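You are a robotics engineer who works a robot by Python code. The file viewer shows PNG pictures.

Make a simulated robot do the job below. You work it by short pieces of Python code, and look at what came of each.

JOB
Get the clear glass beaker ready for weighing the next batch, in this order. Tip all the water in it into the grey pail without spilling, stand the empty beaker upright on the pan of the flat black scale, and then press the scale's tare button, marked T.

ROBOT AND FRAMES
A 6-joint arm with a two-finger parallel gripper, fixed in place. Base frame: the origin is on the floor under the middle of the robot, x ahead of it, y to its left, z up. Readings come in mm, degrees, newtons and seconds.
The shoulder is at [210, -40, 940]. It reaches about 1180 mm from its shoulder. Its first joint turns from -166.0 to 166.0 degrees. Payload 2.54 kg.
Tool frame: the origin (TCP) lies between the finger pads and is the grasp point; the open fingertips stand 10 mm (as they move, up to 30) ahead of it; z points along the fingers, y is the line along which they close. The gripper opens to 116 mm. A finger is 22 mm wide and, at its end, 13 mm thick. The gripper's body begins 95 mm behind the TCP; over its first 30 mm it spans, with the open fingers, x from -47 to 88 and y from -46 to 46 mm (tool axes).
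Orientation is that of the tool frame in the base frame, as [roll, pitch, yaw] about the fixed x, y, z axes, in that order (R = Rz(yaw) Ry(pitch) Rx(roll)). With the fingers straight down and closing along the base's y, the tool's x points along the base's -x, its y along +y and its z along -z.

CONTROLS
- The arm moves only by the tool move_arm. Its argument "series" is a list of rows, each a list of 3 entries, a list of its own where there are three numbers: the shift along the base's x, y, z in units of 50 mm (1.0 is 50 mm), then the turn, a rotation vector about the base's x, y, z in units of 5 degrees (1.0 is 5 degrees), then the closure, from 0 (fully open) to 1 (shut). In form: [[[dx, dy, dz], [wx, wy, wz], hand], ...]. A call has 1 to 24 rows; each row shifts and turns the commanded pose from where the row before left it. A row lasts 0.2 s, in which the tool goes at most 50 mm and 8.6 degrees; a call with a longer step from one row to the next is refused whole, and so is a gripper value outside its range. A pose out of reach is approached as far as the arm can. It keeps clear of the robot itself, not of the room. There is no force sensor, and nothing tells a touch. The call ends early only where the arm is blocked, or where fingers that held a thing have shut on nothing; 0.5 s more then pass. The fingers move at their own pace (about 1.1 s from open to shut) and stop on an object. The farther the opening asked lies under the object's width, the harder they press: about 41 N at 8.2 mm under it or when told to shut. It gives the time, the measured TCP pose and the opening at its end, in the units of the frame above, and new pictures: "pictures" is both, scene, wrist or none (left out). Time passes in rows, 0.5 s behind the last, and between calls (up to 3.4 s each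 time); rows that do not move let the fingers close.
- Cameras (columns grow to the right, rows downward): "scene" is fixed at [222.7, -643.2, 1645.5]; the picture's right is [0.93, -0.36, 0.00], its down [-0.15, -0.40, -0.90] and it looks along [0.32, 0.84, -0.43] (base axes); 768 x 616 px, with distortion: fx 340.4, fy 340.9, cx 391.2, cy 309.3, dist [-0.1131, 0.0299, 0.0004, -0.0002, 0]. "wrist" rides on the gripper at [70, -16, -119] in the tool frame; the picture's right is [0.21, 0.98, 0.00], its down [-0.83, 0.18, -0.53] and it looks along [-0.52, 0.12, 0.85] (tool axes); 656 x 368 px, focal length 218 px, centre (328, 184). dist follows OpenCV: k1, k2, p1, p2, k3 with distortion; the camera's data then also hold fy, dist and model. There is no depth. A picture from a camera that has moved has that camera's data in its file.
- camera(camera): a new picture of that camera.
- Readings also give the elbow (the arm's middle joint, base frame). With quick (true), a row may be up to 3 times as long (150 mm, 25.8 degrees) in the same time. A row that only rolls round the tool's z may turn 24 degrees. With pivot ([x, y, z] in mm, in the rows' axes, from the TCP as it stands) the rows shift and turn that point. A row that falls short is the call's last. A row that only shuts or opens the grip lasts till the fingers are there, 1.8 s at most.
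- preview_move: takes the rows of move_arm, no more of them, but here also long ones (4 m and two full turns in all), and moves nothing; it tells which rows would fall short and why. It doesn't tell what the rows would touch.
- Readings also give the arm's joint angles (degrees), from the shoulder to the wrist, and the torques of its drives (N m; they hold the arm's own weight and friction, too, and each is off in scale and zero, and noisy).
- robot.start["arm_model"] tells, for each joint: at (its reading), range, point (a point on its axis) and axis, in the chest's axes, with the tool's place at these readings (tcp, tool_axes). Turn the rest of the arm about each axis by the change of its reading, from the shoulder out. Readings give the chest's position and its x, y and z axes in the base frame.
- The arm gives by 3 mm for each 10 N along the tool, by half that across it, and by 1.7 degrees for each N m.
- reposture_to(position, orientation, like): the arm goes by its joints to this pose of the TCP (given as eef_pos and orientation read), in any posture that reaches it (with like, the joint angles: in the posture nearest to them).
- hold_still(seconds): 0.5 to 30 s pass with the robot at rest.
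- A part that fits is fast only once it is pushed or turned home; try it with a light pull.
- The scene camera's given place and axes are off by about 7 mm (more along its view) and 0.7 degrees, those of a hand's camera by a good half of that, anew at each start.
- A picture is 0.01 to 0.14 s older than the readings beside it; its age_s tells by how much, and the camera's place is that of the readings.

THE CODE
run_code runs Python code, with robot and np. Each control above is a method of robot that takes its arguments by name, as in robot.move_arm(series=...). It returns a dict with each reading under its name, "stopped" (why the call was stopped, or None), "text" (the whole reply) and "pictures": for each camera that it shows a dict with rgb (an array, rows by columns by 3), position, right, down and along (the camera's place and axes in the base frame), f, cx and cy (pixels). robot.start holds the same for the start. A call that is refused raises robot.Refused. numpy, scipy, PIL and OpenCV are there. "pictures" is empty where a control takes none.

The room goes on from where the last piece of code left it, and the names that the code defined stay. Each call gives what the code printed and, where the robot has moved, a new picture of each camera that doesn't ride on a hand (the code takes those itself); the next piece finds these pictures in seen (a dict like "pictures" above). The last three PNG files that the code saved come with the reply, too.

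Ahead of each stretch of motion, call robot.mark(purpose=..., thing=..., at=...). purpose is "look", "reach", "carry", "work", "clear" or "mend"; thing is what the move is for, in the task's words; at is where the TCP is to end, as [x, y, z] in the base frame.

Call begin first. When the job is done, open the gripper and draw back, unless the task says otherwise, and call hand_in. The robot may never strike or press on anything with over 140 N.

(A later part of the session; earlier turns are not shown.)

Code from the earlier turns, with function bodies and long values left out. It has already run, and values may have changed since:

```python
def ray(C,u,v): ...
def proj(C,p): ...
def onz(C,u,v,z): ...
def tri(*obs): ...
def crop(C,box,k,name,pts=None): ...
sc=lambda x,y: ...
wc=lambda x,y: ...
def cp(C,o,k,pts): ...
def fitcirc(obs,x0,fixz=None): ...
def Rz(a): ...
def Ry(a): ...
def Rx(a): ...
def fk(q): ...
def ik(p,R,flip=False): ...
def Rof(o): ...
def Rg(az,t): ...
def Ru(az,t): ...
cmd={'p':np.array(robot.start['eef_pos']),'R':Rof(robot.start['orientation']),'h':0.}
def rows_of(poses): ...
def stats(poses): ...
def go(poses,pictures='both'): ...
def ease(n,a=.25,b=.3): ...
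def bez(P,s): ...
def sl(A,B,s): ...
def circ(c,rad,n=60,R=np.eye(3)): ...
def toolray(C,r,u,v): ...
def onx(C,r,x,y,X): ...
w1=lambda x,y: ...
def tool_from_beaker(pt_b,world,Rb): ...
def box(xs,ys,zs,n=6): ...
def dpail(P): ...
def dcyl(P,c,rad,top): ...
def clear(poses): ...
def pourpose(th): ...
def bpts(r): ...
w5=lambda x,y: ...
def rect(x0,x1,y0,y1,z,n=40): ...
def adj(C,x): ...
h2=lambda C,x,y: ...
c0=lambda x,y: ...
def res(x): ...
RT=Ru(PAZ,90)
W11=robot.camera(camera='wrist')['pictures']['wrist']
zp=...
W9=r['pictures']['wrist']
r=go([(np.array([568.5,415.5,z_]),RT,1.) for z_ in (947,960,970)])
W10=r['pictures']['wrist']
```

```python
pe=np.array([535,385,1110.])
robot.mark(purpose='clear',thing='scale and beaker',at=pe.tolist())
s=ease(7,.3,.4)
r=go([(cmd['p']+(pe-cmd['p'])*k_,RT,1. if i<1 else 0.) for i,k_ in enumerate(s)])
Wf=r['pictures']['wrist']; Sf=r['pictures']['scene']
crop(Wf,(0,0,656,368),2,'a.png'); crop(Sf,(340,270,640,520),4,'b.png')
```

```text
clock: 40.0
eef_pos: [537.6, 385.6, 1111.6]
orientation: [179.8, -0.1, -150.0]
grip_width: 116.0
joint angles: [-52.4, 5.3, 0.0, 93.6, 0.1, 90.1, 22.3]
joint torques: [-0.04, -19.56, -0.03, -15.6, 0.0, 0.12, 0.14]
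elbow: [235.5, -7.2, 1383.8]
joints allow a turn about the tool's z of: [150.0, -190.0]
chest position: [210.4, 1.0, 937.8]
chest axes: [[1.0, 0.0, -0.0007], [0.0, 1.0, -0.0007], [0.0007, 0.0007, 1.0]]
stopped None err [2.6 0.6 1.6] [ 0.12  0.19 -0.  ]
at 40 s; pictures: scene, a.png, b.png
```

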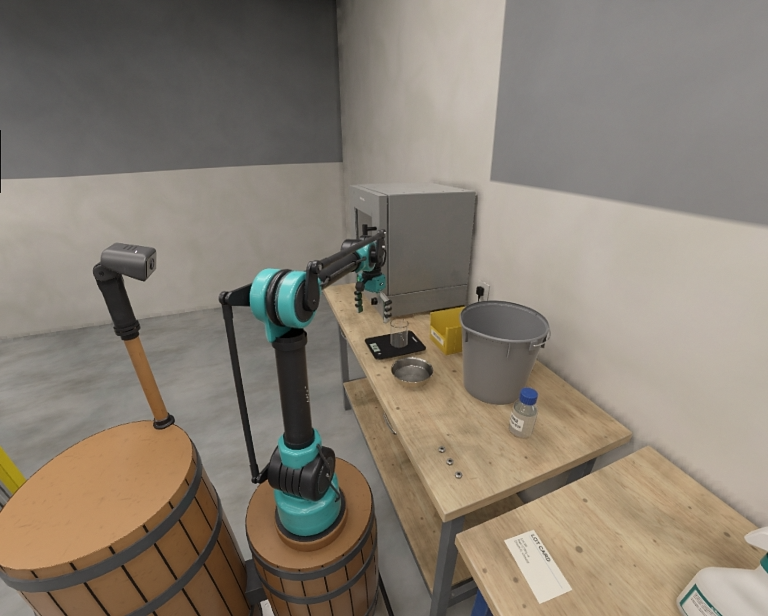

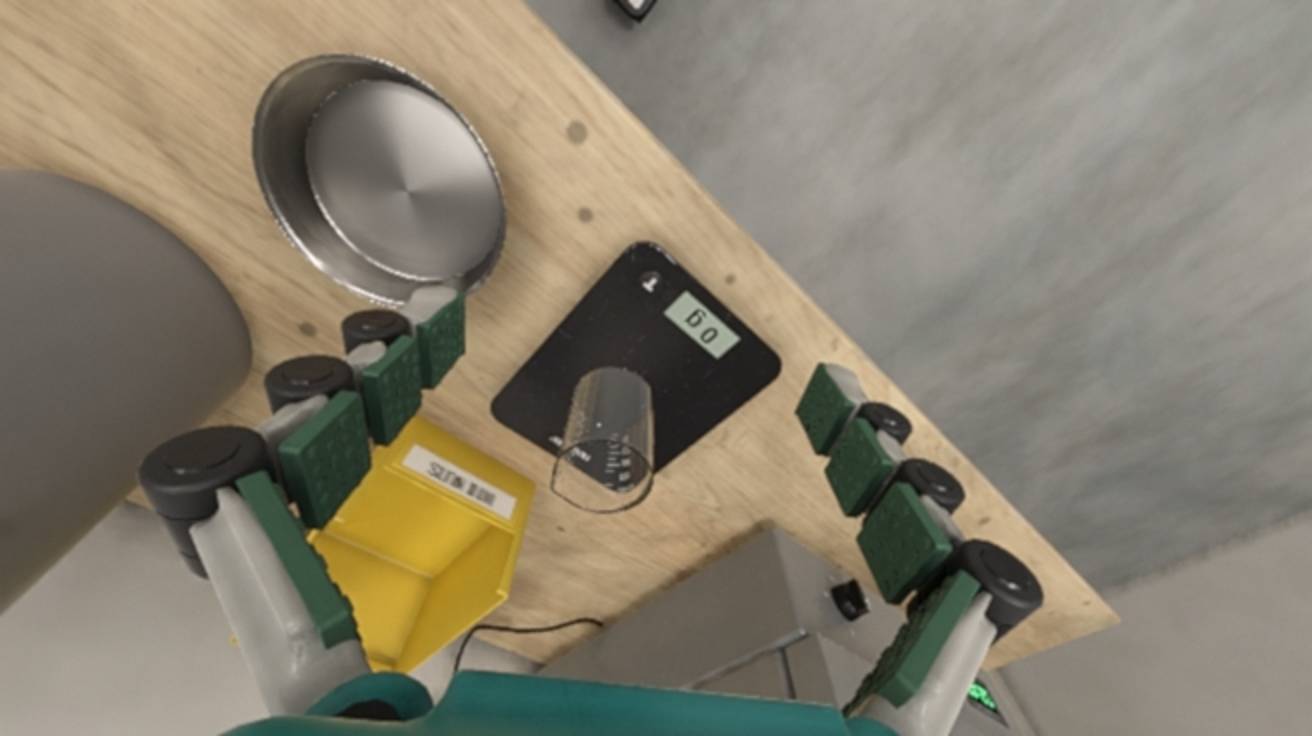

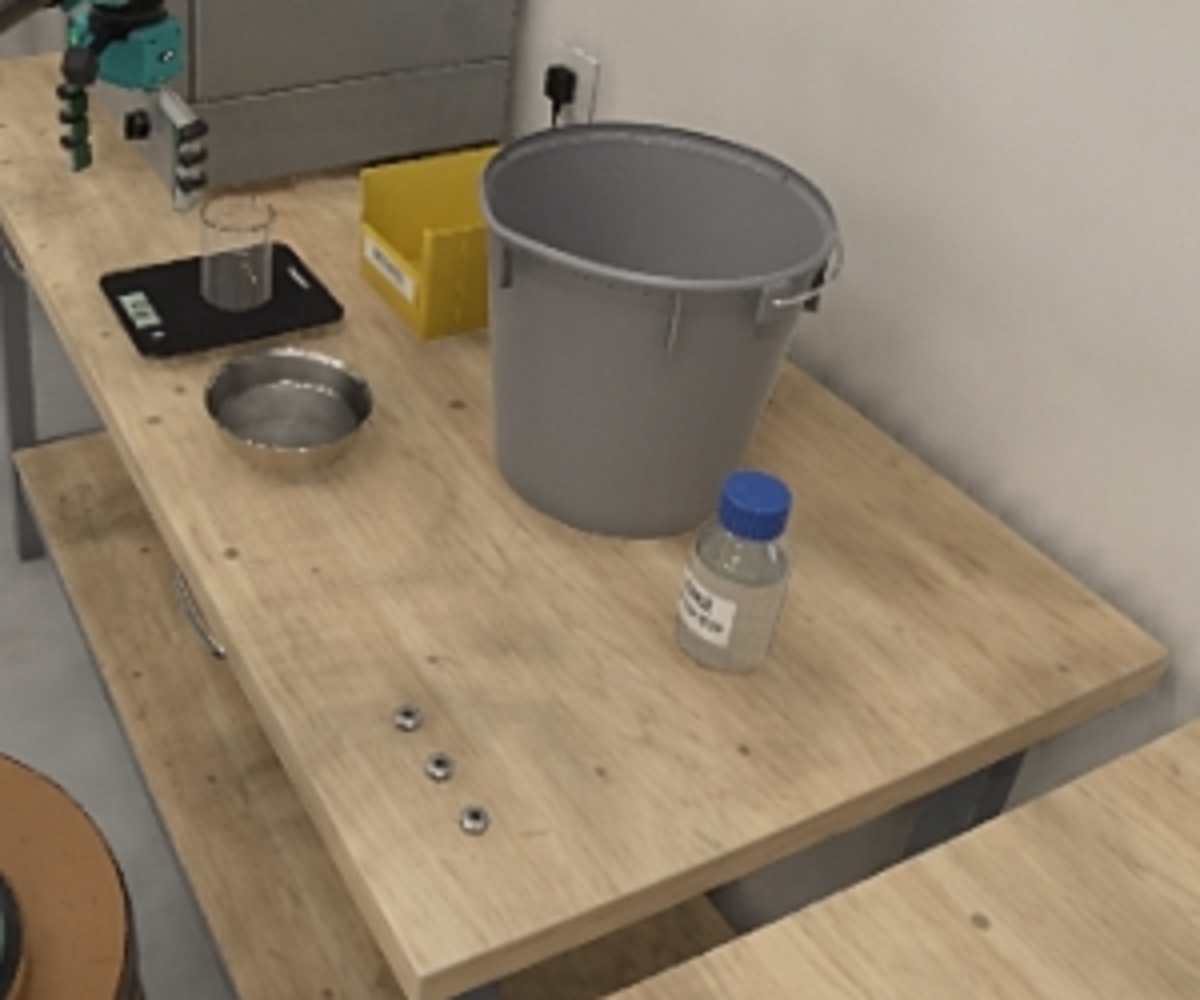

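Request:
hand_in()

```text
Handed in.
```

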